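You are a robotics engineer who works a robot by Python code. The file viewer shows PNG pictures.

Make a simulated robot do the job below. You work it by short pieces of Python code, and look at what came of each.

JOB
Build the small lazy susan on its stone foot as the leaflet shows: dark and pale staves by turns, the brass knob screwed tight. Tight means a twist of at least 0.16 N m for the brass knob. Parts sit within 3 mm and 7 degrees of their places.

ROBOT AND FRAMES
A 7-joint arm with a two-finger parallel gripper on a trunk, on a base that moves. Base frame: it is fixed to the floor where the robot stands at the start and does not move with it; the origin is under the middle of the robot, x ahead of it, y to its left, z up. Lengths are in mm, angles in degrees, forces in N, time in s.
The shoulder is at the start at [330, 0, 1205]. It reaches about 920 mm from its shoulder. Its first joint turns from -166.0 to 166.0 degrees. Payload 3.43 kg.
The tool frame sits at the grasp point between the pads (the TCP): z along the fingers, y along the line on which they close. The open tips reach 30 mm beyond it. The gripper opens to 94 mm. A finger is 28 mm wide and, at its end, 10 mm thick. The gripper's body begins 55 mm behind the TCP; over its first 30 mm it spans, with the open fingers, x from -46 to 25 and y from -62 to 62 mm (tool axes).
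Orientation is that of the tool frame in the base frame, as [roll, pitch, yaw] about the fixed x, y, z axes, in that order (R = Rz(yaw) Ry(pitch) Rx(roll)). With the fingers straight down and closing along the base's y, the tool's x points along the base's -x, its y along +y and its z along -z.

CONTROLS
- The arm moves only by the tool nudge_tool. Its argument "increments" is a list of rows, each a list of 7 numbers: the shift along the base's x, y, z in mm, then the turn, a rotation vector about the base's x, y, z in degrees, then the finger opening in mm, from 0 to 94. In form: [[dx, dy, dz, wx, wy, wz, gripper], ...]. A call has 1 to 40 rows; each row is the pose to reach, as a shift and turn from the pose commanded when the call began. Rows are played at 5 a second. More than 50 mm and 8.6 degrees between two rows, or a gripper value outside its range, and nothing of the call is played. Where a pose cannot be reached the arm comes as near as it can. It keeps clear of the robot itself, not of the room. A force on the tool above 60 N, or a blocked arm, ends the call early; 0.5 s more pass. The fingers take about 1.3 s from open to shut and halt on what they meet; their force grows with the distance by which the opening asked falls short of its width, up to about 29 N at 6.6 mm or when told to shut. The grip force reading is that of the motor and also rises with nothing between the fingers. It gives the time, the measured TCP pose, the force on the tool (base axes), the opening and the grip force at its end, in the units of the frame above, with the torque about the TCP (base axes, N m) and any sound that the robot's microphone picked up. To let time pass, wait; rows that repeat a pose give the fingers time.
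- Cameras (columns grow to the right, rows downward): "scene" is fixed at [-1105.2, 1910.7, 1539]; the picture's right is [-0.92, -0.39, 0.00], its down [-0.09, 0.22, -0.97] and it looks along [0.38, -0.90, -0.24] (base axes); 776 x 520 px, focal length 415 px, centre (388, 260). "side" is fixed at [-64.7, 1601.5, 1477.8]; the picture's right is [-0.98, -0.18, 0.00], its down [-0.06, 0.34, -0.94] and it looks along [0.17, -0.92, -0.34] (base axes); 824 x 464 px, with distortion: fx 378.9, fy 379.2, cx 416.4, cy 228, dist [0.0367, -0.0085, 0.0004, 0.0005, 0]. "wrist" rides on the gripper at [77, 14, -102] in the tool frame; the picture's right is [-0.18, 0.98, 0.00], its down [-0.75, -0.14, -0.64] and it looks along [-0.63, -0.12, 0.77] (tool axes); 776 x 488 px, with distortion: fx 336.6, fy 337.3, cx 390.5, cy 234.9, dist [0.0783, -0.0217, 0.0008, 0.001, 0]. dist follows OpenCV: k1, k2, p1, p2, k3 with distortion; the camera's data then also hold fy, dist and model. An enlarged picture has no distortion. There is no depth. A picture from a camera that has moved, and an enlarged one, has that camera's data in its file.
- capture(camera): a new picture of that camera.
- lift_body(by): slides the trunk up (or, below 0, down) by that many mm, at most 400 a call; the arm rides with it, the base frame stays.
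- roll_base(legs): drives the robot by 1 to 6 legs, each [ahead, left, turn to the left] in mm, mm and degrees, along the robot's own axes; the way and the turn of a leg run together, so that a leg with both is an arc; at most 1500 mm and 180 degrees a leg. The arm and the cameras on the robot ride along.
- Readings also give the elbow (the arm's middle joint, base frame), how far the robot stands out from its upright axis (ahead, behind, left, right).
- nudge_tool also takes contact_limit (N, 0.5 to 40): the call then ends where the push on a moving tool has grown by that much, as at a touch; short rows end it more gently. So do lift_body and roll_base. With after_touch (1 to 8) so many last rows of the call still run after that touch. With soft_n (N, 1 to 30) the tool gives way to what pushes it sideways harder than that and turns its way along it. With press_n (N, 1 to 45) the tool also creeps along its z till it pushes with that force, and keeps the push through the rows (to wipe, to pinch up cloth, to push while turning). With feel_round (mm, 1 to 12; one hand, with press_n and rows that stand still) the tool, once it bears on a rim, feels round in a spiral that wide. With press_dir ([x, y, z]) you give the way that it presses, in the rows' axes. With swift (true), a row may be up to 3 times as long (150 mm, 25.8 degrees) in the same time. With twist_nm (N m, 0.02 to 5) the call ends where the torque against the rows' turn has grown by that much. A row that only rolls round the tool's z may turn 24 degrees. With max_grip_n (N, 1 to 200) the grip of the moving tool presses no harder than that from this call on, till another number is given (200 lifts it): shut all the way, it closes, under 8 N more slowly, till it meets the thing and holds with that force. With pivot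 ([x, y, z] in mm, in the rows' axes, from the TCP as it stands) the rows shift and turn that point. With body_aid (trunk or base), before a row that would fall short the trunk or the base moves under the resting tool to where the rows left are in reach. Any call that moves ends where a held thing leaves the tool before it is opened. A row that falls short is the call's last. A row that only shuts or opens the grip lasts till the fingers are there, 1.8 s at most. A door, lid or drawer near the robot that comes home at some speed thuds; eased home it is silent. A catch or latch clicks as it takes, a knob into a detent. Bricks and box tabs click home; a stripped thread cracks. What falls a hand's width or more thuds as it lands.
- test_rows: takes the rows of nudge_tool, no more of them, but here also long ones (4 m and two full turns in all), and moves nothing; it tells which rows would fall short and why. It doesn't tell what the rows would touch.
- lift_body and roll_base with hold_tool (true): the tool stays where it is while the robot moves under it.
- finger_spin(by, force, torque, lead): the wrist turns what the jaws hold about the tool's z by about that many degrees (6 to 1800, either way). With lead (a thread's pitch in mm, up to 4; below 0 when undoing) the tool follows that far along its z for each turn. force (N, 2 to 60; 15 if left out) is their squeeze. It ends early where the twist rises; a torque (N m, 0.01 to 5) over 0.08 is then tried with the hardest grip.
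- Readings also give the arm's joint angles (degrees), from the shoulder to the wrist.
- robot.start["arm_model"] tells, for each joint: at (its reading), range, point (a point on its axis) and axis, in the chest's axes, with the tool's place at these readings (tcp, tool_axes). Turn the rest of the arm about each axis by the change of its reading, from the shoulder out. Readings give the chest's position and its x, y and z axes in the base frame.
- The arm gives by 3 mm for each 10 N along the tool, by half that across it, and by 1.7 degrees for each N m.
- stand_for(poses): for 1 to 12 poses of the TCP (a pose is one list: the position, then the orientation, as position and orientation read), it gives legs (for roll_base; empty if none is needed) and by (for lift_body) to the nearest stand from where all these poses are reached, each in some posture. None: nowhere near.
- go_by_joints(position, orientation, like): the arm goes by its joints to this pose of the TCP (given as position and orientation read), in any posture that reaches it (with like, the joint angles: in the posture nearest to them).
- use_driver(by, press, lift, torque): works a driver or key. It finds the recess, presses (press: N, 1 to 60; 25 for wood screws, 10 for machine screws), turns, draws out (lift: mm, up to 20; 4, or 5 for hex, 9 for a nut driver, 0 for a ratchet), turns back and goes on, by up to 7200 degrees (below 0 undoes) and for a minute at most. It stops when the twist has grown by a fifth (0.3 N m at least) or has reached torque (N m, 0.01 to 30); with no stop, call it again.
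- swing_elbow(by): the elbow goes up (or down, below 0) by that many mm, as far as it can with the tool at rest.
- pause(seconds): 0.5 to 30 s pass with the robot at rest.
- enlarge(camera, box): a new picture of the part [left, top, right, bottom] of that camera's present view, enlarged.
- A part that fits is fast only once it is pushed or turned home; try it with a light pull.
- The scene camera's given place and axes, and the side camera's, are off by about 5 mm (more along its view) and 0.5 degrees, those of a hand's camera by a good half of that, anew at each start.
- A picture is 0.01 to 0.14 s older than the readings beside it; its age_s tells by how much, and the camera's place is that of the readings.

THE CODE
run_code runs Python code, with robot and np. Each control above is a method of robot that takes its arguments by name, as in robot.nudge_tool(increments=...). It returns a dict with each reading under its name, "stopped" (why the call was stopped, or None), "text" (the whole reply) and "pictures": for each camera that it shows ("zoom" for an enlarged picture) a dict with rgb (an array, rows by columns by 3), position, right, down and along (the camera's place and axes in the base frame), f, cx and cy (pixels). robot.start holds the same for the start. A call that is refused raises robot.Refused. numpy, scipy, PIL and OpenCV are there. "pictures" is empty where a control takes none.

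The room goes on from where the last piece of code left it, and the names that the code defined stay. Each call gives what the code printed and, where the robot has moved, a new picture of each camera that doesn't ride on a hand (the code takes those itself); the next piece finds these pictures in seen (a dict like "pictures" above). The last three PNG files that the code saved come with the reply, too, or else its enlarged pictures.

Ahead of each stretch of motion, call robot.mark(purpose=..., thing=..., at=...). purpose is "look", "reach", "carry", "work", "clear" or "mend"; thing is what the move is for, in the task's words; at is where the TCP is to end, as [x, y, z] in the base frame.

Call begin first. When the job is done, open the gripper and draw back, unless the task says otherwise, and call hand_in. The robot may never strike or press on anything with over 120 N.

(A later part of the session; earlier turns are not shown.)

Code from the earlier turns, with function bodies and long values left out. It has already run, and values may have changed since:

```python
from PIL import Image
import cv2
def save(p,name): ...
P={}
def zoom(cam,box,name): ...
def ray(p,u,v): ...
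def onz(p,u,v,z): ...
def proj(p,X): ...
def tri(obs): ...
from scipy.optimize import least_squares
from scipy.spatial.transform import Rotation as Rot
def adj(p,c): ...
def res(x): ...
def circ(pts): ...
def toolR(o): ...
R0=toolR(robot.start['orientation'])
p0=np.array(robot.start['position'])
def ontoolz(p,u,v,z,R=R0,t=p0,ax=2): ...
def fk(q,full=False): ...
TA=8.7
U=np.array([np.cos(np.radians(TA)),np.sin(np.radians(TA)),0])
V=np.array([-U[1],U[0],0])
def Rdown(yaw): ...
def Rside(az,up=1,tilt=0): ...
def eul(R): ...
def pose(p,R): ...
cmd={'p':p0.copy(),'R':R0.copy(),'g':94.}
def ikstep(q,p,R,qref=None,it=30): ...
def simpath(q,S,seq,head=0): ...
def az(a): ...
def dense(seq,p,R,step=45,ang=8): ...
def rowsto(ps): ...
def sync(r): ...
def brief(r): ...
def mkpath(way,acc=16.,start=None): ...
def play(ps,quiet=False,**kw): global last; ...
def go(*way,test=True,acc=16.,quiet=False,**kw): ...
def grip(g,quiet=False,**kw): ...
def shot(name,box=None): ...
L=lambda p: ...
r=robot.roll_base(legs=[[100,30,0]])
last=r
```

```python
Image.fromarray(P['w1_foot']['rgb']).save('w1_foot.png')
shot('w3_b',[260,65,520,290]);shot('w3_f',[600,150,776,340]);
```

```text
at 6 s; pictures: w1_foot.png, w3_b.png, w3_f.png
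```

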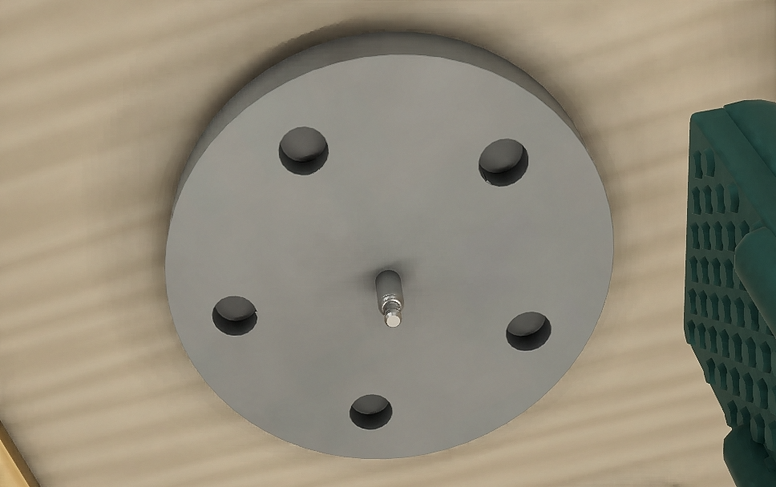

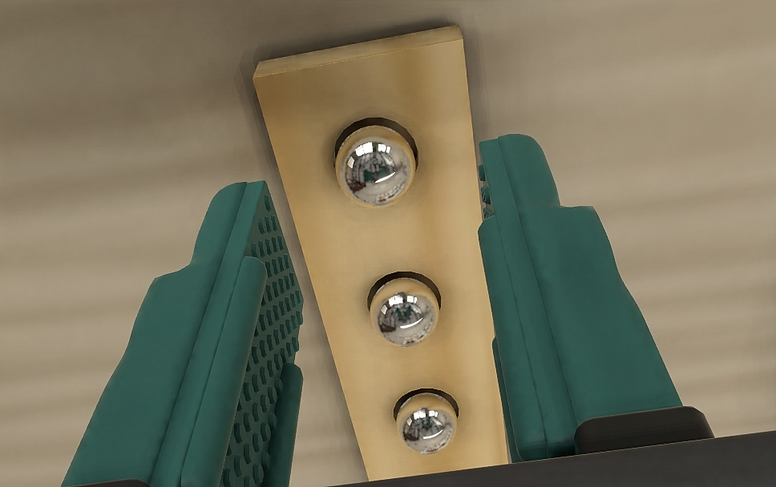

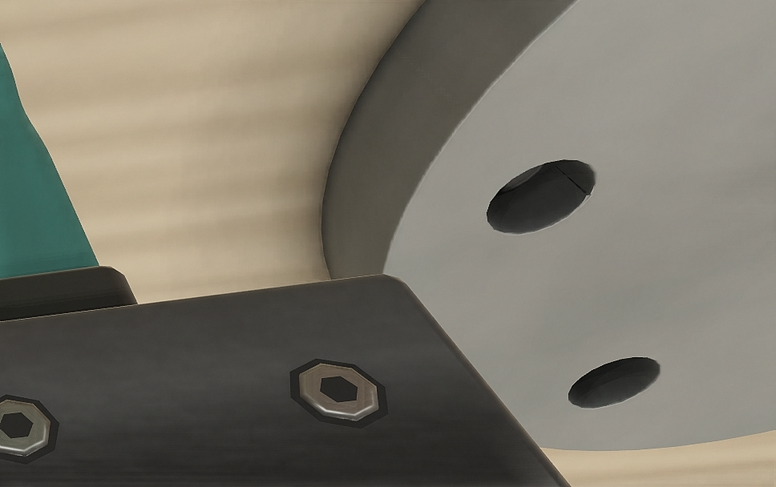

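```python
def blob(n,u,v,rad=70):
    g=cv2.GaussianBlur(P[n]['rgb'].astype(np.float32).mean(2),(0,0),.8)
    x0,y0=max(0,int(u-rad)),max(0,int(v-rad));s=g[y0:int(v+rad),x0:int(u+rad)]
    bg=np.percentile(s,75);m=(s<bg*.8).astype(np.uint8)
    cs,_=cv2.findContours(m,cv2.RETR_EXTERNAL,cv2.CHAIN_APPROX_NONE)
    c=min([c for c in cs if len(c)>40],key=lambda c:np.linalg.norm(c[:,0].mean(0)+[x0-u,y0-v]))
    e=cv2.fitEllipse(cv2.convexHull(c) if len(cv2.convexHull(c))>8 else c);return (n,e[0][0]+x0,e[0][1]+y0)
def wadj(p,c,d=np.zeros(6)):
    q=dict(p);tR=p['tR'];R=Rot.from_rotvec(tR@np.radians(c[3:6])).as_matrix();Rd=Rot.from_rotvec(np.radians(d[3:6])).as_matrix()
    q['position']=p['tp']+Rd@(np.array(p['position'])+tR@c[:3]-p['tp'])+d[:3]
    for k in ('right','down','along'): q[k]=Rd@R@np.array(p[k])
    return q
G={'h1':[blob('w_foot',473,158,35),blob('w1_foot',303,150,40),blob('w2_foot',332,142,45),blob('w3_f',541,196,70)],
'h2':[blob('w_foot',628,166,35),blob('w1_foot',503,162,40),blob('w2_foot',539,190,40)],
'h3':[blob('w_foot',642,285,35),blob('w1_foot',528,331,40)],
'h4':[blob('w_foot',515,343,30),blob('w1_foot',371,412,35),blob('w2_foot',327,431,35)],
'h5':[blob('w_foot',411,274,35),blob('w1_foot',234,315,40),blob('w2_foot',215,318,40),blob('w3_f',614,382,60)],
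'pin_top':[('w_foot',542,287),('w1_foot',393,321),('w2_foot',399,344)],
'b1':[('w_foot',98,238),('w2_balls',309,124),('w3_b',376,166)],
'b2':[('w_foot',132,293),('w2_balls',366,224),('w3_b',404,312)],
'b3':[('w_foot',164,343),('w3_b',427,423)],
'rk1':[('w2_balls',224,70),('w3_b',253,77)],
'rk2':[('w2_balls',338,47),('w3_b',462,39),('w_foot',116,190)],
'brk2':[('w_foot',267,441),('w2_balls',550,458)],
'knob':[('w_plate',598,141),('w1_plate',473,108)],
}
print(G['h1'],G['h5'])
FING={'tf':[('w_fl',481,59,-1),('w3_b',264,181,-1),('w_fr',160,59,1),('w3_b',480,142,1)],'tr':[('w_fl',545,200,-1),('w3_b',302,300,-1),('w_fr',156,230,1)]}
def vid(n): return tuple(P[n]['tp'])
def bundle(G,FING,c0=np.zeros(6),groups=(),show=True,sp=.25,sa=.06,px=1.2):
    keys=list(G);views=sorted({vid(n) for k in G for n,_,_ in G[k]});fk_=list(FING)
    X0=np.array([tri([(P[a],u,v) for a,u,v in G[k]])[0] for k in keys])
    def res(x):
        c=x[:6];dv=x[6:6+6*len(views)].reshape(-1,6);X=x[6+6*len(views):][:3*len(keys)].reshape(-1,3);Fp=x[6+6*len(views)+3*len(keys):].reshape(-1,3)
        cam={};r=[]
        for k,Xk in zip(keys,X):
            for a,u,v in G[k]:
                if a not in cam: cam[a]=wadj(P[a],c,dv[views.index(vid(a))])
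                r+=list((proj(cam[a],Xk)[0]-[u,v])/px)
        for k,f in zip(fk_,Fp):
            for a,u,v,s in FING[k]:
                p=P[a];r+=list((proj(wadj(p,c),p['tp']+p['tR']@[f[0],s*(p['gw']/2+f[1]),f[2]])[0]-[u,v])/2)
        r+=list(c[:3]/2)+list(c[3:]/.2)+list((dv/[sp,sp,sp,sa,sa,sa]).ravel())
        D=dict(zip(keys,X))
        for g in groups:
            z=np.array([D[k][2] for k in g]); r+=list((z-z.mean())/.05)
        return np.array(r)
    s=least_squares(res,np.r_[c0,np.zeros(6*len(views)),X0.ravel(),np.tile([10,0,28.],len(fk_))],loss='soft_l1')
    x=s.x;X=x[6+6*len(views):][:3*len(keys)].reshape(-1,3);D=dict(zip(keys,X))
    if show:
        print('cam',x[:6],'rms',np.sqrt((s.fun**2).mean()),'max',np.abs(s.fun).max());print(x[6:6+6*len(views)].reshape(-1,6))
        for k in keys: print(k,D[k])
        print('fingers',x[6+6*len(views)+3*len(keys):].reshape(-1,3))
    return x[:6],D
CW,DW=bundle(G,FING,groups=[['b1','b2','b3'],['h1','h2','h3','h4','h5'],['rk1','rk2','brk2']])
```

```text
[('w_foot', 472.72122955322266, 158.23290634155273), ('w1_foot', 303.0406913757324, 150.63087844848633), ('w2_foot', 332.17115020751953, 142.59278106689453), ('w3_f', 540.662223815918, 196.17721557617188)] [('w_foot', 411.8415870666504, 274.01560974121094), ('w1_foot', 234.37594604492188, 315.5559387207031), ('w2_foot', 214.95885848999023, 318.3269348144531), ('w3_f', 613.7530860900879, 381.85276794433594)]
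cam [-0.97  -0.067  0.049  0.183 -0.21   0.159] rms 25.80979697052359 max 147.8137970224132
[[ 0.024 -0.063  0.048 -0.031 -0.019 -0.032]
 [ 0.018 -0.031 -0.048  0.009 -0.004 -0.017]
 [-0.07   0.184  0.02   0.101  0.012 -0.041]
 [ 0.026 -0.058 -0.02  -0.046  0.001  0.548]]
h1 [912.052 254.312 853.946]
h2 [860.778 353.046 853.955]
h3 [949.158 358.818 853.955]
h4 [982.223 276.266 853.955]
h5 [914.039 220.583 853.967]
pin_top [910.276 295.551 888.619]
b1 [856.632  35.948 846.558]
b2 [900.757  42.328 846.558]
b3 [944.187  49.258 846.559]
rk1 [836.721   7.931 840.489]
rk2 [829.475  56.152 840.489]
brk2 [1055.669   89.061  840.489]
knob [ 826.136 -139.86   828.558]
fingers [[ 18.189   1.488  26.396]
 [-10.667   2.288  27.728]]
at 6 s; pictures: none, as the robot has not moved
```

```python
a=G['h1'].pop();b=G['h5'].pop();G['h5'].append(a);G['h4'].append(b);del G['knob']
CW,DW=bundle(G,FING,groups=[['b1','b2','b3'],['h1','h2','h3','h4','h5'],['rk1','rk2','brk2']])
print(circ([DW['h%d'%i] for i in range(1,6)]))
q=wadj(P['w3_b'],CW);print('ball dia',2*np.linalg.norm(DW['b1']-q['position'])*np.tan(np.arccos(ray(q,336,166)[1]@ray(q,416,166)[1])/2))
```

```text
cam [-1.271  0.014  0.063  0.16  -0.161  0.26 ] rms 0.5497354713993309 max 2.7177745912263376
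[[ 0.093 -0.033  0.017 -0.004 -0.044 -0.013]
 [-0.029 -0.078 -0.016 -0.037  0.014 -0.015]
 [-0.152  0.679 -0.003  0.069  0.028  0.016]
 [ 0.075 -0.147  0.002 -0.013 -0.009 -0.013]]
h1 [837.822 267.101 855.909]
h2 [859.77  352.474 855.908]
h3 [947.53  358.072 855.909]
h4 [980.214 275.977 855.909]
h5 [912.306 219.939 855.912]
pin_top [908.472 295.127 890.985]
b1 [857.023  35.817 845.552]
b2 [901.363  41.872 845.55 ]
b3 [945.32   48.316 845.551]
rk1 [836.568   8.136 840.264]
rk2 [829.779  56.388 840.265]
brk2 [1055.318   89.21   840.265]
fingers [[ 17.987   1.526  26.611]
 [-10.681   2.234  27.647]]
(array([907.558, 294.7  ]), np.float64(74.96836945976565), array([ 0.03 ,  0.008, -0.043,  0.062, -0.057]))
ball dia 19.549067081890854
at 6 s; pictures: none, as the robot has not moved
```

```python
FX=3.7
def off(): return np.array(last['position'])-cmd['p']
bal=[DW['b1']+i*(DW['b3']-DW['b1'])/2 for i in range(5)];print(bal)
tg=bal[0]+FX*U-off()*[1,1,0]
go(dict(p=[tg[0],tg[1],875],g=33,v=25))
ps=[(cmd['p']-[0,0,i*1.0],cmd['R'],33) for i in range(1,10)]
r=play(ps,contact_limit=2)
shot('w4',[260,65,520,290]);
```

```text
[array([857.023,  35.817, 845.552]), array([901.172,  42.066, 845.551]), array([945.32 ,  48.316, 845.551]), array([989.469,  54.565, 845.55 ]), array([1033.617,   60.815,  845.549])]
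t 6.9 pos [860.2, 34.6, 875.5] ori [179.7, -0.1, -171.0] F [0.1, -0.4, 0.1] T [0.0, 0.0, 0.0] w 32.8 gf 0.0 | stop: None
   q [52.3, 81.4, -101.8, 102.4, -100.8, 80.4, -137.2] elbow [682.3, -238.4, 1142.2] dcmd [-0.8 -1.   0.5] ["joints allow a turn about the tool's z of: [320.0, -30.0]"]
t 9.2 pos [859.7, 36.0, 865.0] ori [179.7, -0.1, -171.0] F [0.2, 0.9, 0.0] T [0.0, -0.01, -0.03] w 32.8 gf 0.0 | stop: None
   q [52.1, 80.7, -102.7, 101.9, -101.7, 79.6, -137.3] elbow [681.8, -235.0, 1136.1] dcmd [-1.3  0.4 -1. ] ["joints allow a turn about the tool's z of: [320.0, -30.0]"]
at 9 s; pictures: scene, side, w4.png
```

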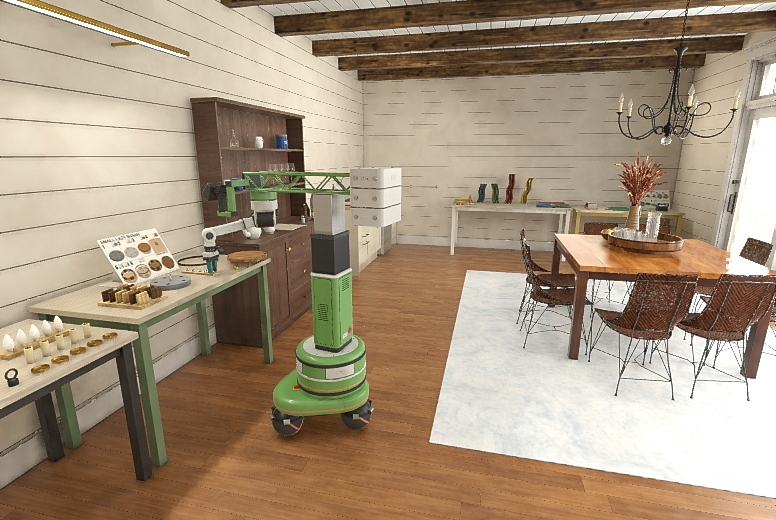

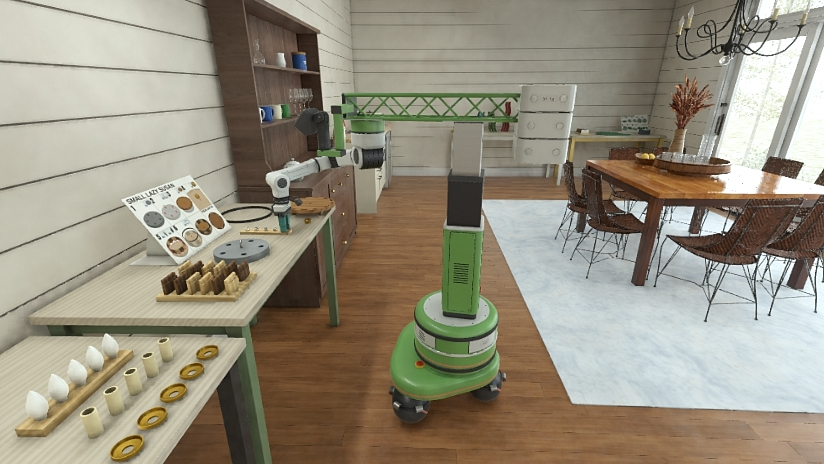

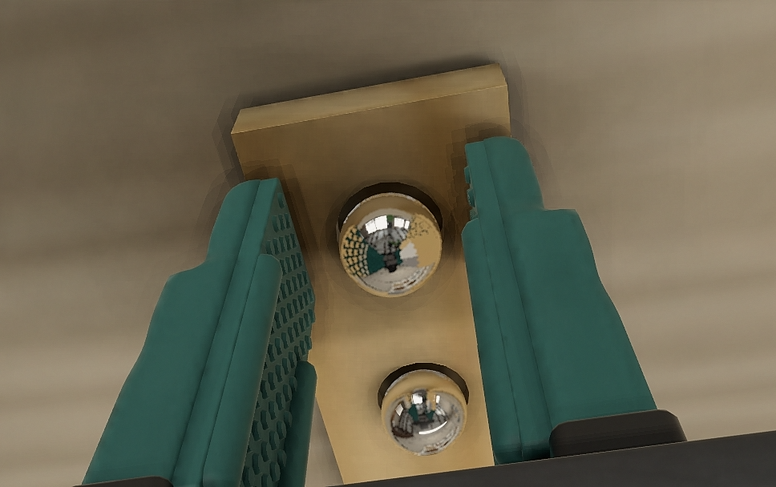

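```python
G['b1'].append(('w4',390,245));G['b2'].append(('w4',424,413));G['rk1'].append(('w4',231,133));G['rk2'].append(('w4',508,85))
FING['tf']+=[('w4',278,178,-1),('w4',467,143,1)]
CW,DW=bundle(G,FING,groups=[['b1','b2','b3'],['h1','h2','h3','h4','h5'],['rk1','rk2','brk2']])
zoom('side',[262,212,305,242],'s4');zoom('scene',[192,255,232,282],'c4');
```

```text
cam [-1.183  0.283  0.061  0.199 -0.148  0.294] rms 0.6841623834092253 max 3.089471197030491
[[ 0.108 -0.024  0.014 -0.001 -0.05  -0.006]
 [-0.025 -0.081 -0.016 -0.038  0.013 -0.016]
 [-0.19   0.53   0.013  0.056  0.034  0.014]
 [ 0.013 -0.151  0.03  -0.011 -0.006 -0.015]
 [ 0.067  0.004 -0.04   0.    -0.002 -0.001]]
h1 [837.589 266.896 856.003]
h2 [859.551 352.21  856.002]
h3 [947.26  357.781 856.003]
h4 [979.886 275.669 856.003]
h5 [912.025 219.745 856.006]
pin_top [908.257 294.9   891.006]
b1 [856.604  35.796 846.202]
b2 [900.696  41.987 846.2  ]
b3 [944.499  48.323 846.201]
rk1 [836.051   8.259 841.082]
rk2 [829.248  56.577 841.084]
brk2 [1054.29    89.179  841.083]
fingers [[ 18.314   1.281  25.387]
 [-10.999   2.445  28.305]]
at 9 s; pictures: s4.png, c4.png
```

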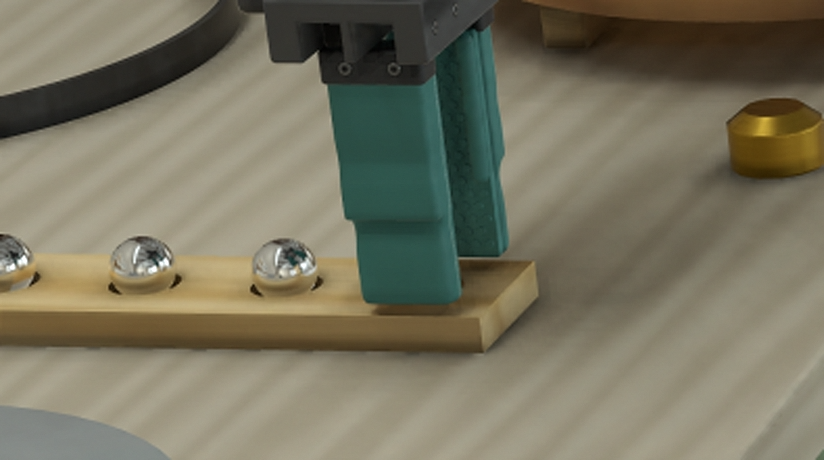

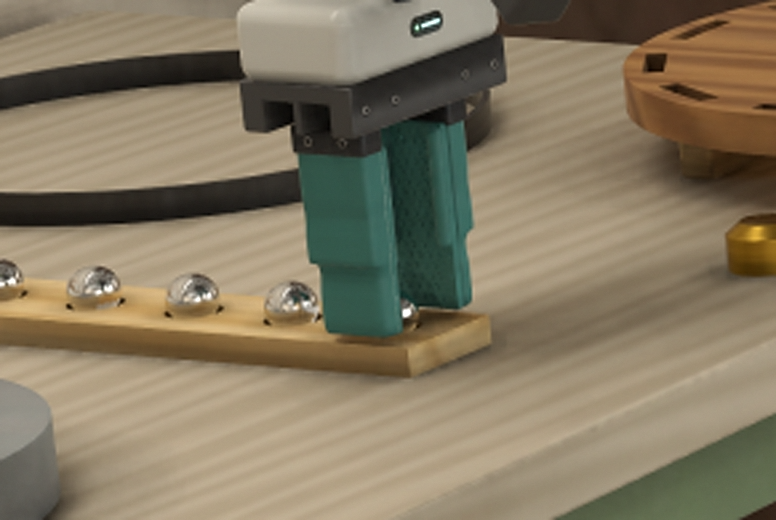

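```python
c=cmd['p'].copy()
ps=[(c+U*min(i,3)*1.0-[0,0,i*0.9],cmd['R'],33) for i in range(1,9)]
r=play(ps,contact_limit=2)
```

```text
t 10.7 pos [864.3, 36.2, 861.3] ori [179.8, -0.1, -171.0] F [1.3, -0.4, 1.2] T [-0.01, 0.0, -0.01] w 32.9 gf 0.9 | stop: stopped in row 5: the force on the tool changed by as much as was asked; the commanded pose now lies on the row's line, as far along as the tool got
   q [51.7, 80.4, -102.8, 101.0, -101.8, 79.4, -137.6] elbow [683.7, -232.6, 1134.7] dcmd [0. 0. 0.] ["joints allow a turn about the tool's z of: [320.0, -30.0]", "stopped in row 5: the force on the tool changed by as much as was asked; the commanded pose now lies on the row's line, as far along as the tool got"]
at 11 s; pictures: scene, side
```

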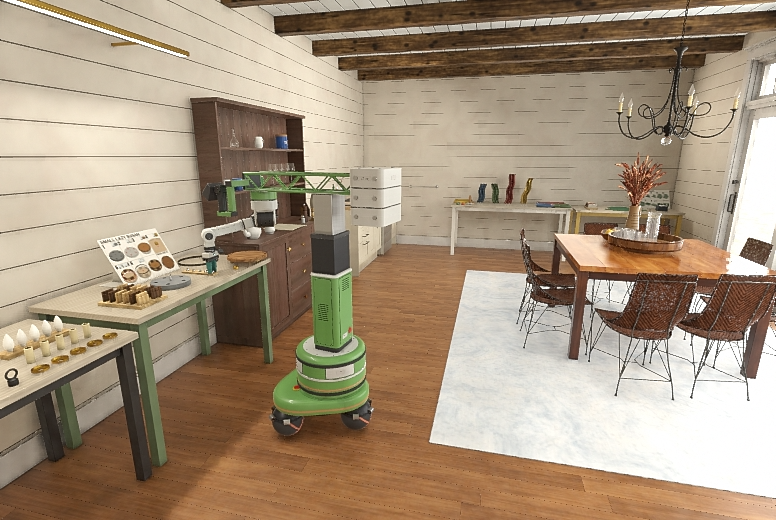

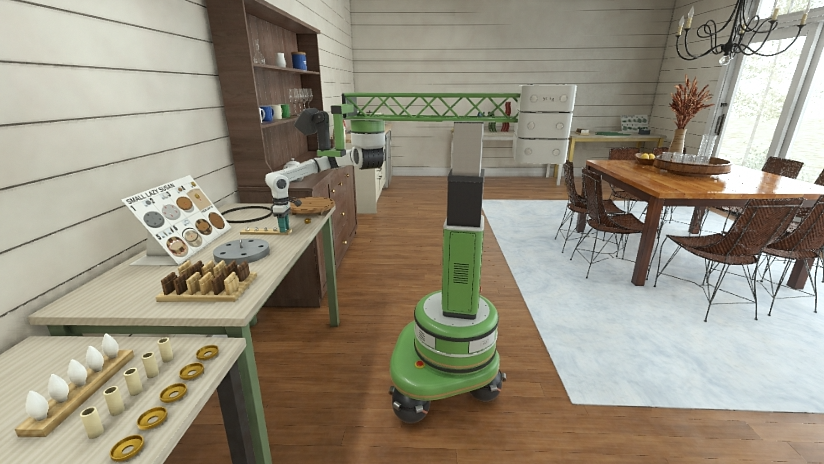

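```python
cmd['p']=np.array([864.0,36.1,861.3]);cmd['R']=Rdown(TA)
play([(cmd['p']+[0,0,1.0],cmd['R'],33),(cmd['p']+[0,0,1.0],cmd['R'],0)])
OFFB=np.array(last['position'])-DW['b1'];print(OFFB)
H=[DW[k] for k in ('h1','h5','h2','h4','h3')]
robot.mark(purpose='carry',thing='first ball',at=L(H[0]+7.6*U+[0,0,22]))
c=cmd['p'].copy();t=H[0]+7.6*U
go(dict(p=c+[0,0,62],b=35),dict(p=[t[0],t[1],925],b=25),dict(p=[t[0],t[1],893],v=25))
shot('w5',[260,65,520,290]);
```

```text
t 11.8 pos [864.0, 36.3, 862.7] ori [179.8, -0.1, -171.0] F [0.4, 0.3, 0.1] T [-0.04, 0.0, 0.03] w 18.1 gf 29.6 | stop: None
   q [51.7, 80.5, -102.8, 101.0, -101.7, 79.4, -137.6] elbow [683.6, -234.9, 1136.9] dcmd [0.  0.2 0.4] ["joints allow a turn about the tool's z of: [320.0, -30.0]"]
[ 7.396  0.504 16.498]
t 14.2 pos [845.6, 268.6, 894.6] ori [179.8, -0.1, -171.0] F [0.3, -0.3, -0.6] T [0.02, -0.02, -0.04] w 18.1 gf 28.6 | stop: None
   q [18.9, 81.2, -96.9, 93.0, -99.0, 83.5, -113.9] elbow [789.1, -55.5, 1141.2] dcmd [0.5 0.6 1.6] ["joints allow a turn about the tool's z of: [300.0, -60.0]"]
at 14 s; pictures: scene, side, w5.png
```

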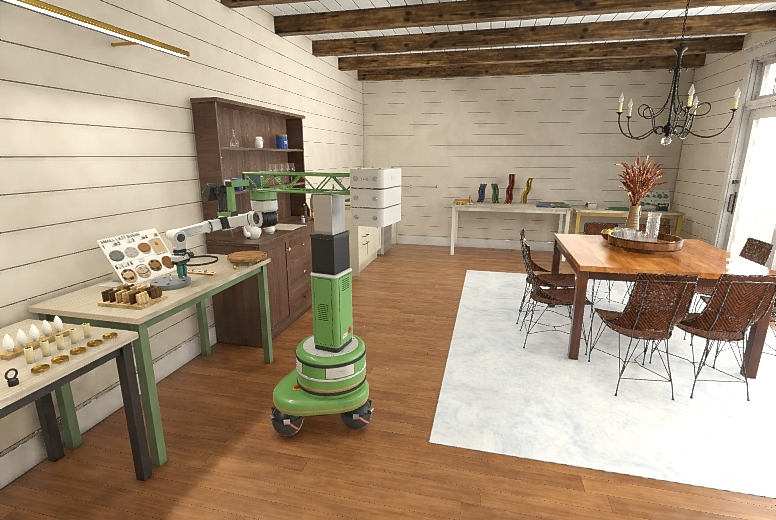

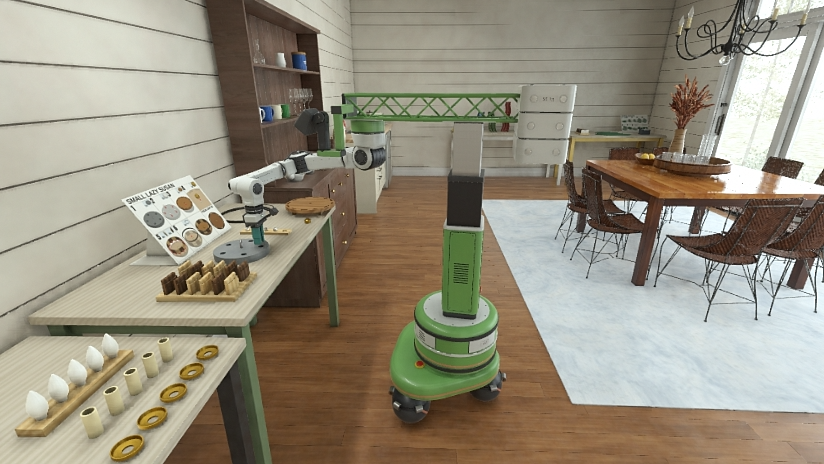

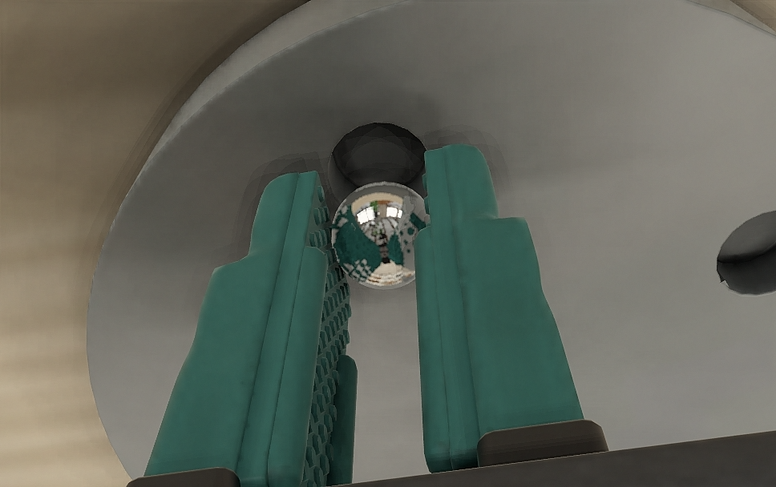

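```python
q=wadj(P['w5'],CW)
zb=last['position'][2]-OFFB[2]
print('ball',onz(q,384,236,zb),'pocket',onz(q,379,163,856),H[0], proj(q,H[0]))
```

```text
ball [837.709 268.137 878.102] pocket [833.612 267.163 856.   ] [837.589 266.896 856.003] [[378.528 181.285]]
at 14 s; pictures: none, as the robot has not moved
```

```python
def ring(c,r,n=72): return np.array(c)+np.array([[r*np.cos(a),r*np.sin(a),0] for a in np.linspace(0,2*np.pi,n)])
def overlay(n,polys,cam=None,name='o.png',gain=1.0,dots=False):
    im=np.clip(P[n]['rgb'].astype(float)*gain,0,255).astype(np.uint8).copy();q=cam or wadj(P[n],CW)
    for pl in polys:
        uv=proj(q,pl)
        if dots:
            for u,v in uv: cv2.circle(im,(int(u*16),int(v*16)),16,(255,0,0),-1,cv2.LINE_AA,4)
        else: cv2.polylines(im,[np.clip(np.round(uv*16),-1e6,1e6).astype(np.int32)],False,(255,0,0),1,cv2.LINE_AA,4)
    Image.fromarray(im).save(name)
overlay('w5',[ring(h,10.75,36) for h in H],gain=1.8,dots=True)
```

```text
at 14 s; pictures: o.png
```

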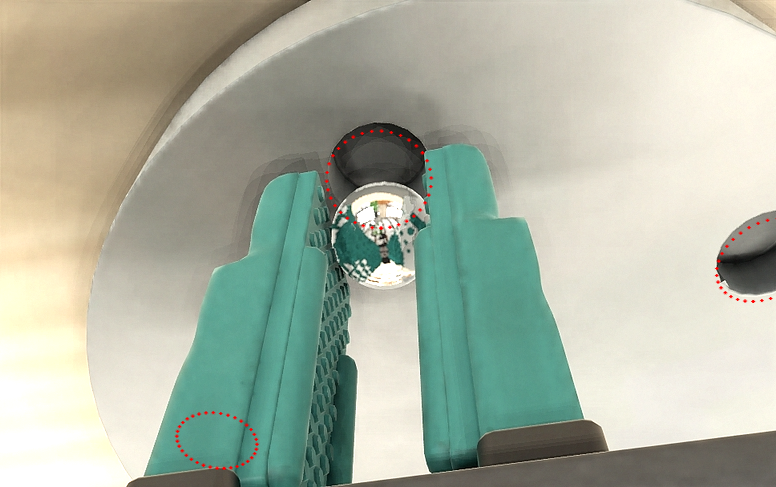

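```python
c=cmd['p'].copy();t=c-1.5*U-1.0*V;t[2]=877.5
r=go(dict(p=t,v=6),contact_limit=4)
robot.mark(purpose='clear',thing='first ball',at=L(cmd['p']+[0,0,40]))
grip(30)
shot('w6',[260,65,520,290]);
```

```text
t 15.2 pos [843.5, 267.3, 880.6] ori [179.8, -0.1, -171.0] F [-0.1, 0.0, 2.1] T [-0.02, -0.01, -0.01] w 18.1 gf 28.9 | stop: None
   q [19.2, 80.1, -98.2, 93.0, -100.2, 82.3, -113.8] elbow [785.1, -57.5, 1133.5] dcmd [-0.3  0.5  3.1] ["joints allow a turn about the tool's z of: [300.0, -60.0]"]
t 16.0 pos [844.2, 268.8, 880.8] ori [179.7, -0.1, -170.9] F [0.0, 2.6, 3.6] T [0.04, -0.03, 0.03] w 29.6 gf 0.0 | stop: None
   q [19.1, 80.1, -98.2, 93.0, -100.2, 82.2, -113.9] elbow [783.1, -54.2, 1137.3] dcmd [0.4 2.  3.3] ['mean force: [-1.3, 1.98, 3.54]', "joints allow a turn about the tool's z of: [300.0, -60.0]"]
at 16 s; pictures: scene, side, w6.png
```

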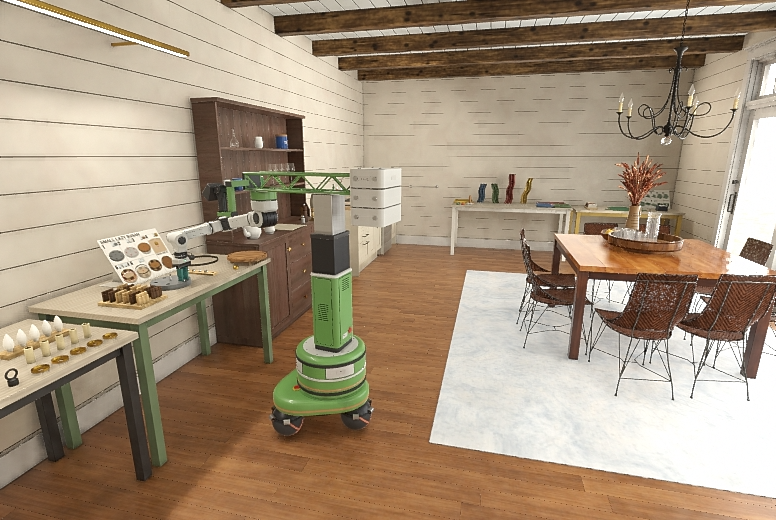

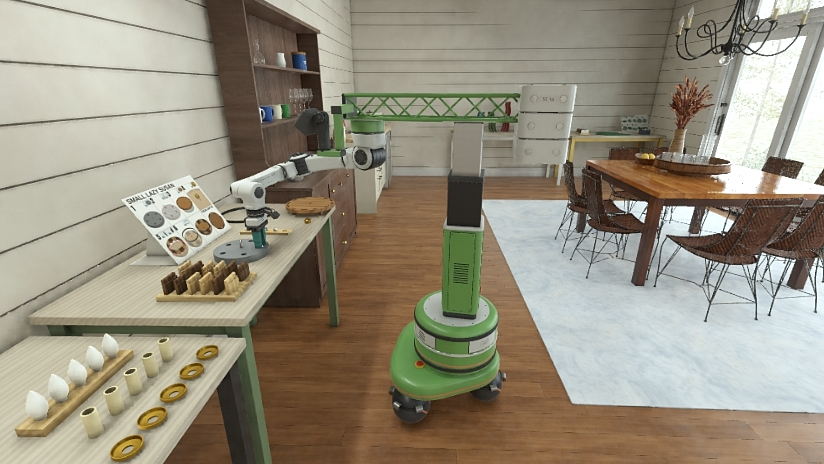

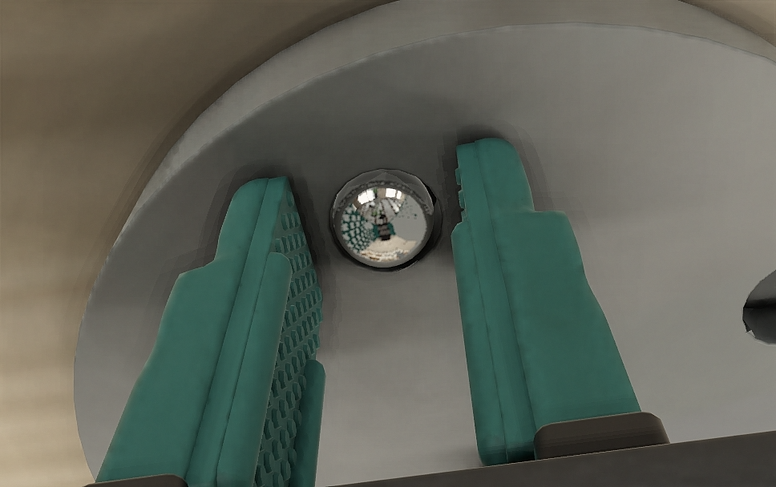

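```python
shot('w6_all');shot('w6_r',[420,120,660,270])
q=wadj(P['w6'],CW)
for z in (856,860.5): print(z,circ([onz(q,u,v,z) for u,v in [(330,222),(440,215),(383,168),(385,271),(345,183),(425,253)]]))
print([ontoolz(q,u,v,20.4,P['w6']['tR'],P['w6']['tp']) for u,v in [(288,176),(456,144),(321,300)]])
zoom('side',[208,212,288,268],'s6');
```

```text
856 (array([836.955, 267.492]), np.float64(10.795843994946566), array([-0.315, -0.111,  0.204,  0.354,  0.058, -0.206]))
860.5 (array([834.47 , 267.598]), np.float64(10.412825722954056), array([-0.303, -0.107,  0.197,  0.341,  0.056, -0.198]))
[array([ 21.884, -14.834,  20.4  ]), array([22.154, 15.238, 20.4  ]), array([ -5.204, -15.725,  20.4  ])]
at 16 s; pictures: w6_all.png, w6_r.png, s6.png
```

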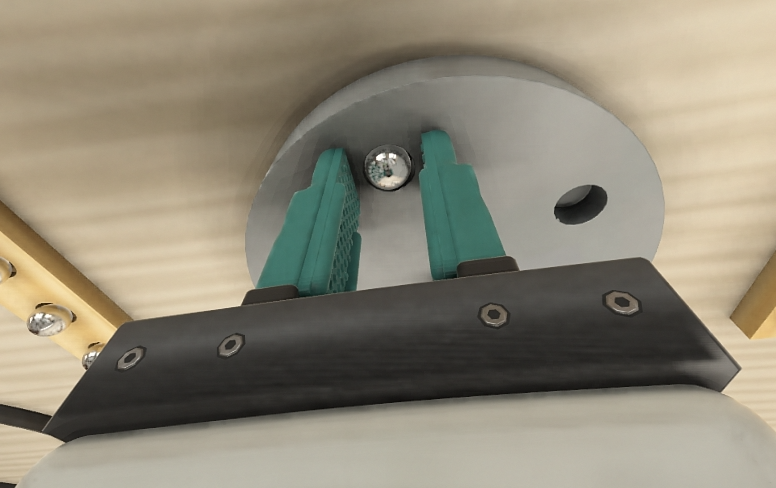

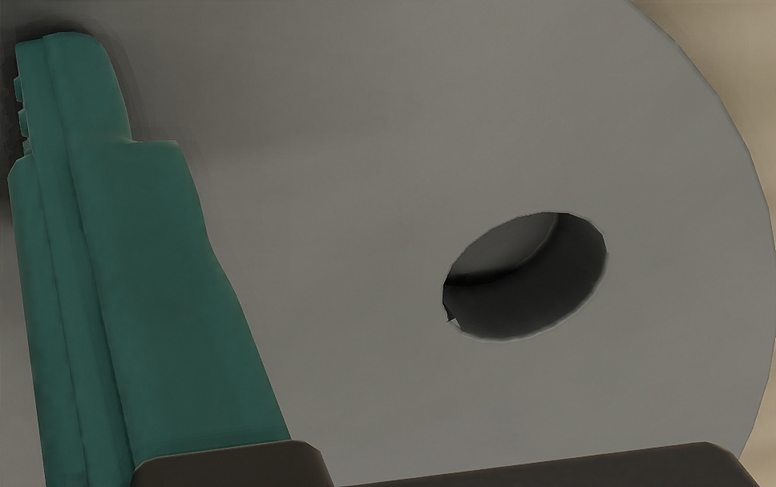

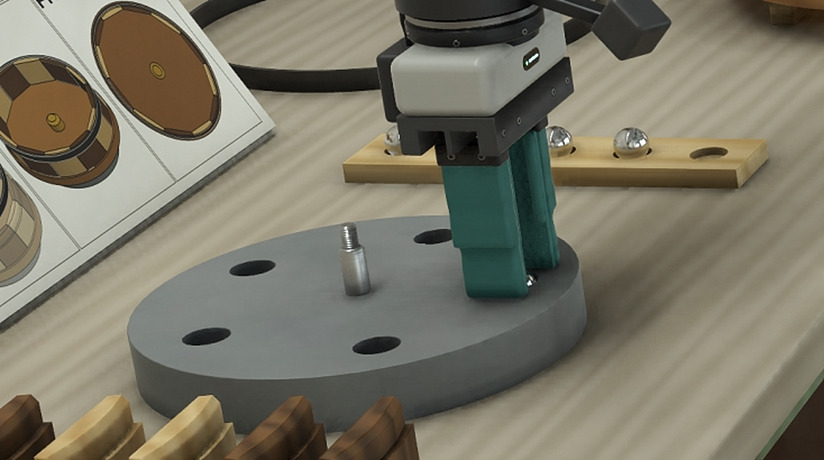

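```python
q=wadj(P['w6'],CW);q2=wadj(P['w6_r'],CW)
for z in (856,858,860.5):
    a=circ([onz(q,u,v,z) for u,v in [(330,222),(440,215),(383,168),(385,271),(345,183),(425,253)]])
    b=circ([onz(q2,u,v,z) for u,v in [(442,298),(607,253),(555,212),(495,340),(485,232),(570,315)]])
    print(z,a[:2],b[:2],np.linalg.norm(a[0]-b[0]),np.linalg.norm(DW['h1']-DW['h2']))
print(last['text'])
for n in ['w0','w1','w2','w3','w4','w5','w6']:
    p=P[n];print(n,p['tR'].T@(p['position']-p['tp']),p['tR'].T@p['along'],p['tR'].T@p['right'])
```

```text
856 (array([836.955, 267.492]), np.float64(10.795843994946566)) (array([858.986, 352.881]), np.float64(10.950960938057761)) 88.18508462155529 88.09537490155371
858 (array([835.851, 267.539]), np.float64(10.62561365183991)) (array([857.535, 351.582]), np.float64(10.778284689753805)) 86.79457015879464 88.09537490155371
860.5 (array([834.47 , 267.598]), np.float64(10.412825722954056)) (array([855.72 , 349.957]), np.float64(10.562439379476873)) 85.05642708028671 88.09537490155371
t: 16.0
position: [844.2, 268.8, 880.8]
orientation: [179.7, -0.1, -170.9]
wrist_force: [0.0, 2.6, 3.6]
mean force: [-1.3, 1.98, 3.54]
wrist_torque: [0.04, -0.03, 0.03]
grip_width: 29.6
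grasp_force: 0.0
joint angles: [19.1, 80.1, -98.2, 93.0, -100.2, 82.2, -113.9]
elbow: [783.1, -54.2, 1137.3]
joints allow a turn about the tool's z of: [300.0, -60.0]
trunk travel left (down, up): [-400.0, 210.0]
robot x, y, heading: [97.5, 32.2, -0.0]
stands out: [850.0, 450.0, 318.0, 315.0]
chest position: [429.6, 30.4, 1202.8]
chest axes: [[1.0, -0.0012, -0.0001], [0.0012, 1.0, -0.0001], [0.0001, 0.0001, 1.0]]
w0 [  76.526   14.589 -101.526] [-0.631 -0.115  0.767] [-0.182  0.983 -0.003]
w1 [  76.629   14.957 -100.893] [-0.632 -0.115  0.766] [-0.182  0.983 -0.002]
w2 [  76.166   13.504 -102.821] [-0.632 -0.121  0.766] [-0.187  0.982  0.   ]
w3 [  76.047   14.373 -101.894] [-0.631 -0.118  0.767] [-0.184  0.983 -0.001]
w4 [  75.421   13.875 -103.297] [-0.63  -0.119  0.767] [-0.183  0.983  0.001]
w5 [  76.266   14.738 -102.516] [-0.63  -0.118  0.768] [-0.184  0.983  0.   ]
w6 [  77.402   14.118 -101.893] [-0.631 -0.119  0.766] [-0.185  0.983  0.   ]
at 16 s; pictures: none, as the robot has not moved
```

```python
r=robot.capture(camera='wrist');print(r['text']);print(r.keys());print(r['pictures']['wrist']['position'],P['w6']['position'])
t,Rm=fk(last['joint angles']);print(t+last['chest position'])
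zoom('side',[246,232,274,252],'s6');zoom('scene',[172,264,198,283],'c6');
```

```text
taken
dict_keys(['stopped', 'text', 'taken', 'pictures'])
[765.8 270.  982.9] [765.8 270.  982.9]
[841.275 268.904 879.481]
at 16 s; pictures: s6.png, c6.png
```

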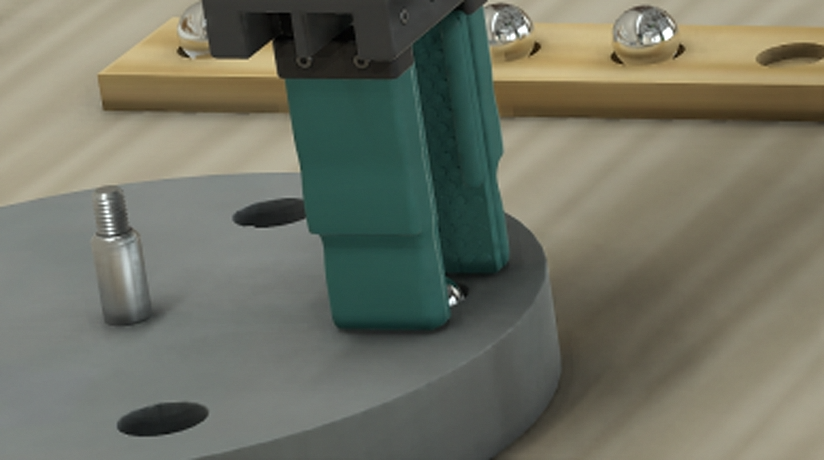

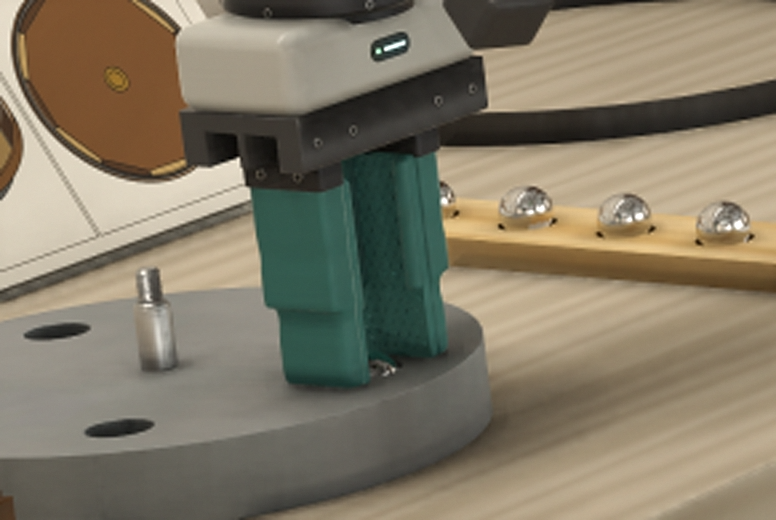

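```python
RM=np.mean([P[n]['tR'].T@np.c_[P[n]['right'],P[n]['down'],P[n]['along']] for n in ['w0','w1','w2','w3','w4','w5','w6']],0)
u_,_,v_=np.linalg.svd(RM);RM=u_@v_;TM=np.array([76.5,14.3,-102.1])
def settool(p):
    Rc=np.c_[p['right'],p['down'],p['along']];u_,_,v_=np.linalg.svd(Rc@RM.T);p['tR']=u_@v_;p['tp']=np.array(p['position'])-p['tR']@TM
for n in P:
    if n[0]=='w': settool(P[n])
def shot(name,box=None,keep=True):
    r=robot.capture(camera='wrist') if box is None else robot.enlarge(camera='wrist',box=box)
    p=r['pictures']['wrist' if box is None else 'zoom'];settool(p);p['gw']=last['grip_width'];p['cp']=cmd['p'].copy();p['cR']=cmd['R'].copy()
    P[name]=p
    if keep: save(p,name+'.png')
    return p
bal=[np.array([856.6,35.8,0])+i*np.array([44.3,6.3,0]) for i in range(5)]
NAMES=['first','second','third','fourth','fifth']
def xy(p,z): return np.array([p[0],p[1],z],float)
def ball(i):
    t=xy(bal[i]+7*U,862.6);c=cmd['p'].copy()
    robot.mark(purpose='reach',thing=NAMES[i]+' ball',at=L(t))
    ps=mkpath([dict(p=xy(c,932),b=30,g=32),dict(p=xy(t,915),b=30),dict(p=xy(t,872),v=25),dict(p=t,v=7)])
    r=play(ps+[(t,cmd['R'],32),(t,cmd['R'],0)])
    p=shot('wb%d'%i,[260,65,520,290]);print('tool',p['tp']-cmd['p'])
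    assert 16<r['grip_width']<21 and not r['stopped']
    h=xy(H[i]+6.6*U+.3*V,880.8)
    robot.mark(purpose='carry',thing=NAMES[i]+' ball',at=L(h))
    r=go(dict(p=xy(t,930),b=35),dict(p=xy(h,938),b=28),dict(p=xy(h,890),v=25),dict(p=h,v=7))
    p=shot('wh%d'%i,[260,65,520,290]);print('tool',p['tp']-cmd['p'])
    assert 16<r['grip_width']<21 and not r['stopped'] and r['wrist_force'][2]<5
    robot.mark(purpose='clear',thing=NAMES[i]+' ball',at=L(h))
    grip(30)
    shot('wi%d'%i,[260,65,520,290])
ball(1)
```

```text
t 19.3 pos [906.7, 42.7, 865.1] ori [179.8, 0.1, -171.3] F [0.4, -0.3, 0.4] T [0.0, 0.0, 0.01] w 18.4 gf 29.0 | stop: None
   q [46.8, 80.1, -101.2, 91.9, -100.3, 79.1, -141.8] elbow [707.1, -211.3, 1135.9] dcmd [-1.1 -0.5  2.5] ['mean force: [-0.31, 0.09, 0.05]', "joints allow a turn about the tool's z of: [330.0, -30.0]"]
tool [-0.694  0.28   1.102]
t 21.6 pos [918.0, 221.6, 882.7] ori [179.7, 0.1, -171.2] F [0.3, -0.4, 0.6] T [0.0, 0.04, -0.04] w 18.4 gf 29.5 | stop: None
   q [22.4, 81.2, -97.9, 81.9, -97.6, 80.8, -128.1] elbow [781.8, -75.3, 1145.0] dcmd [-0.5  0.6  1.9] ["joints allow a turn about the tool's z of: [310.0, -40.0]"]
tool [-0.821  0.794  0.867]
t 22.4 pos [918.4, 221.4, 882.2] ori [179.8, 0.0, -171.3] F [-0.6, 0.4, 0.7] T [0.02, 0.01, -0.01] w 29.9 gf 0.0 | stop: None
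   q [22.3, 81.2, -97.9, 81.8, -97.6, 80.8, -128.1] elbow [782.6, -73.2, 1145.9] dcmd [-0.1  0.4  1.4] ['mean force: [-0.76, 0.33, 0.49]', "joints allow a turn about the tool's z of: [310.0, -40.0]"]
at 23 s; pictures: scene, side, wb1.png, wh1.png, wi1.png
```

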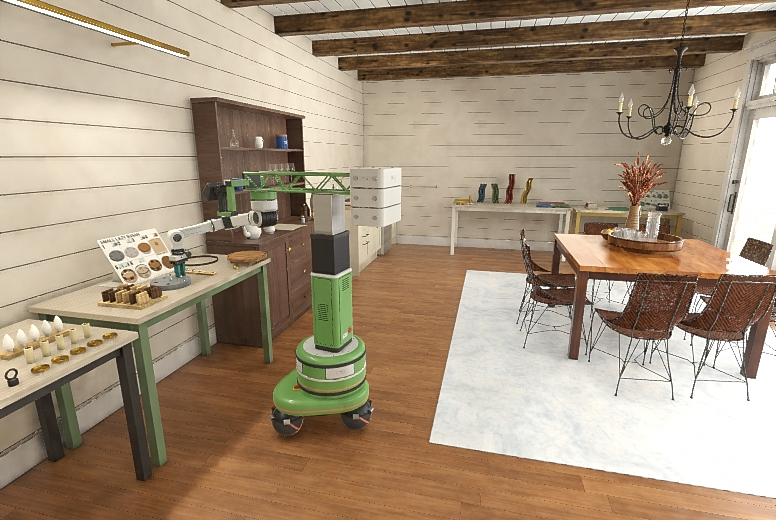

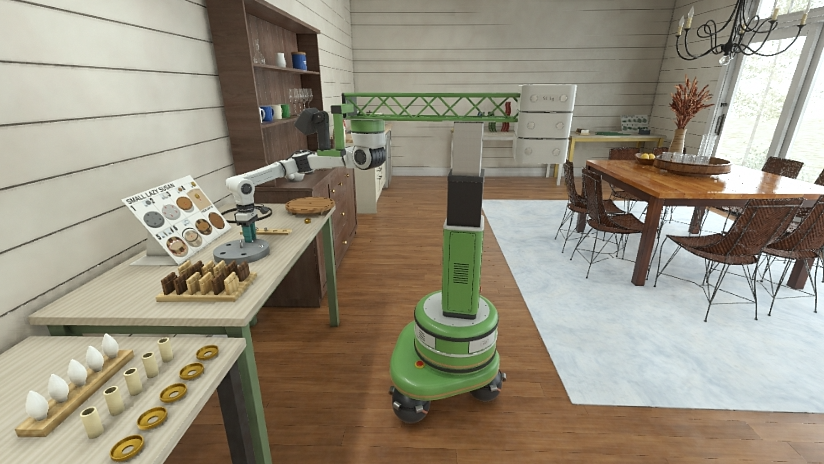

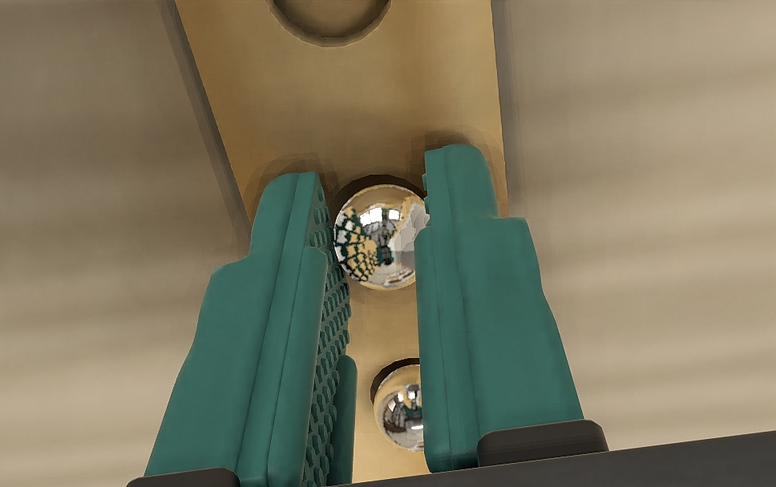

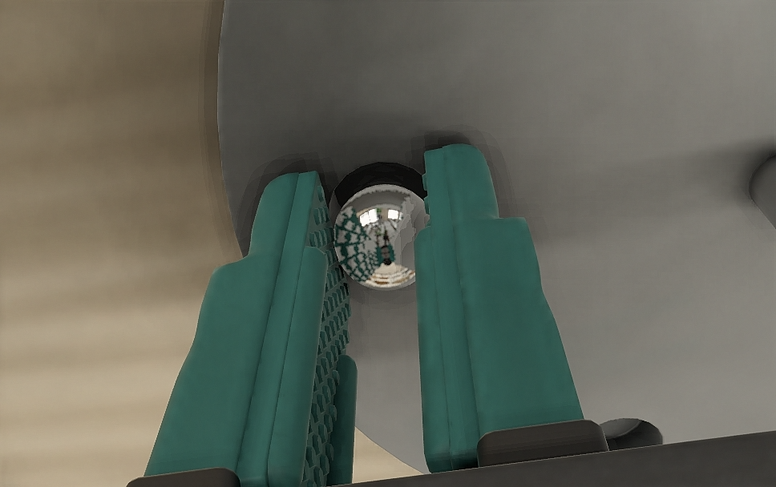

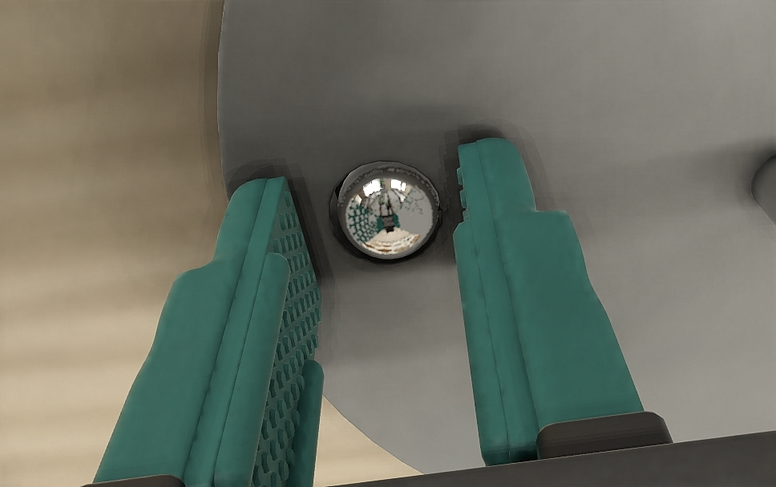

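```python
for i in (2,3,4): ball(i)
Image.fromarray(np.vstack([np.hstack([P['w%s%d'%(k,i)]['rgb'][100:340,220:560] for k in 'bhi']) for i in (2,3,4)])).save('o.png')
import os
for k in 'bhi':
    for i in (2,3,4): os.remove('w%s%d.png'%(k,i))
```

```text
t 26.1 pos [951.0, 49.2, 863.9] ori [179.8, 0.0, -171.3] F [0.3, 0.2, -0.8] T [0.01, 0.03, 0.01] w 18.2 gf 29.0 | stop: None
   q [41.7, 80.4, -99.4, 81.8, -98.3, 79.2, -147.2] elbow [726.2, -184.2, 1136.1] dcmd [-1.1 -0.3  1.3] ['mean force: [0.05, 0.07, -0.12]', "joints allow a turn about the tool's z of: [340.0, -20.0]"]
tool [-1.007 -0.663  1.167]
t 29.1 pos [864.5, 354.3, 881.8] ori [179.8, 0.0, -171.3] F [-1.6, -0.8, 3.0] T [-0.02, 0.03, 0.0] w 18.2 gf 28.7 | stop: None
   q [4.9, 81.1, -97.0, 77.4, -97.3, 81.2, -115.3] elbow [797.9, 35.3, 1141.5] dcmd [-1.5  0.8  1. ] ["joints allow a turn about the tool's z of: [300.0, -50.0]"]
tool [-1.677  0.773  0.626]
t 29.9 pos [865.3, 353.9, 879.7] ori [179.8, -0.1, -171.3] F [-0.6, 0.1, 0.5] T [0.0, 0.01, 0.01] w 30.3 gf 0.1 | stop: None
   q [4.9, 81.1, -97.0, 77.3, -97.2, 81.2, -115.4] elbow [797.9, 35.3, 1141.5] dcmd [-0.7  0.4 -1.1] ['mean force: [-0.67, -0.16, 0.62]', "joints allow a turn about the tool's z of: [300.0, -50.0]"]
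t 34.4 pos [995.5, 53.7, 862.7] ori [179.8, 0.2, -171.1] F [0.1, -0.3, 1.1] T [0.01, 0.02, 0.01] w 17.9 gf 28.7 | stop: None
   q [36.0, 80.0, -98.2, 69.7, -96.5, 78.6, -153.8] elbow [748.1, -154.0, 1136.3] dcmd [-0.9 -2.1  0.1] ['mean force: [-0.15, -0.08, 0.36]', "joints allow a turn about the tool's z of: [330.0, -10.0]"]
tool [-0.068 -2.581  0.795]
t 37.0 pos [985.2, 277.7, 881.2] ori [179.8, 0.1, -171.1] F [-1.6, -0.4, 0.8] T [0.02, 0.01, 0.0] w 17.9 gf 28.7 | stop: None
   q [8.7, 81.2, -95.6, 58.0, -94.4, 80.5, -138.8] elbow [796.7, 12.4, 1144.7] dcmd [-1.2  0.7  0.4] ["joints allow a turn about the tool's z of: [310.0, -30.0]"]
tool [-1.044  1.019  0.667]
t 37.9 pos [987.4, 276.7, 881.7] ori [179.8, 0.1, -171.1] F [-0.4, 0.4, -0.9] T [0.01, 0.0, -0.01] w 30.2 gf 0.1 | stop: None
   q [8.8, 81.1, -95.6, 57.9, -94.4, 80.4, -138.9] elbow [798.0, 10.2, 1141.7] dcmd [ 1.  -0.3  0.9] ['mean force: [-0.63, 0.67, 0.38]', "joints allow a turn about the tool's z of: [310.0, -30.0]"]
t 41.6 pos [1040.9, 61.7, 864.1] ori [179.9, 0.1, -171.1] F [0.0, 0.7, -0.3] T [0.0, -0.01, 0.03] w 18.4 gf 29.1 | stop: None
   q [28.6, 79.9, -96.5, 55.5, -94.7, 78.9, -161.0] elbow [768.8, -112.0, 1133.9] dcmd [ 0.2 -0.4  1.5] ['mean force: [0.1, 0.13, -0.19]', "joints allow a turn about the tool's z of: [330.0, -10.0]"]
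tool [-1.094 -0.531  0.257]
t 44.7 pos [954.2, 358.5, 883.0] ori [179.9, 0.2, -171.1] F [0.4, -0.5, -0.8] T [0.02, -0.02, 0.01] w 18.4 gf 28.5 | stop: None
   q [-1.2, 80.6, -94.6, 54.3, -95.1, 80.7, -132.6] elbow [797.8, 71.7, 1138.8] dcmd [ 0.5 -0.6  2.2] ["joints allow a turn about the tool's z of: [300.0, -40.0]"]
tool [-1.112  0.137  1.005]
t 45.5 pos [954.2, 359.5, 882.6] ori [179.9, 0.1, -171.1] F [-0.3, -1.0, -0.1] T [-0.02, 0.03, -0.01] w 30.3 gf 0.1 | stop: None
   q [-1.2, 80.6, -94.6, 54.2, -95.0, 80.8, -132.7] elbow [797.8, 71.7, 1138.8] dcmd [0.5 0.4 1.8] ['mean force: [0.07, -0.19, -0.02]', "joints allow a turn about the tool's z of: [300.0, -40.0]"]
at 46 s; pictures: scene, side, o.png
```

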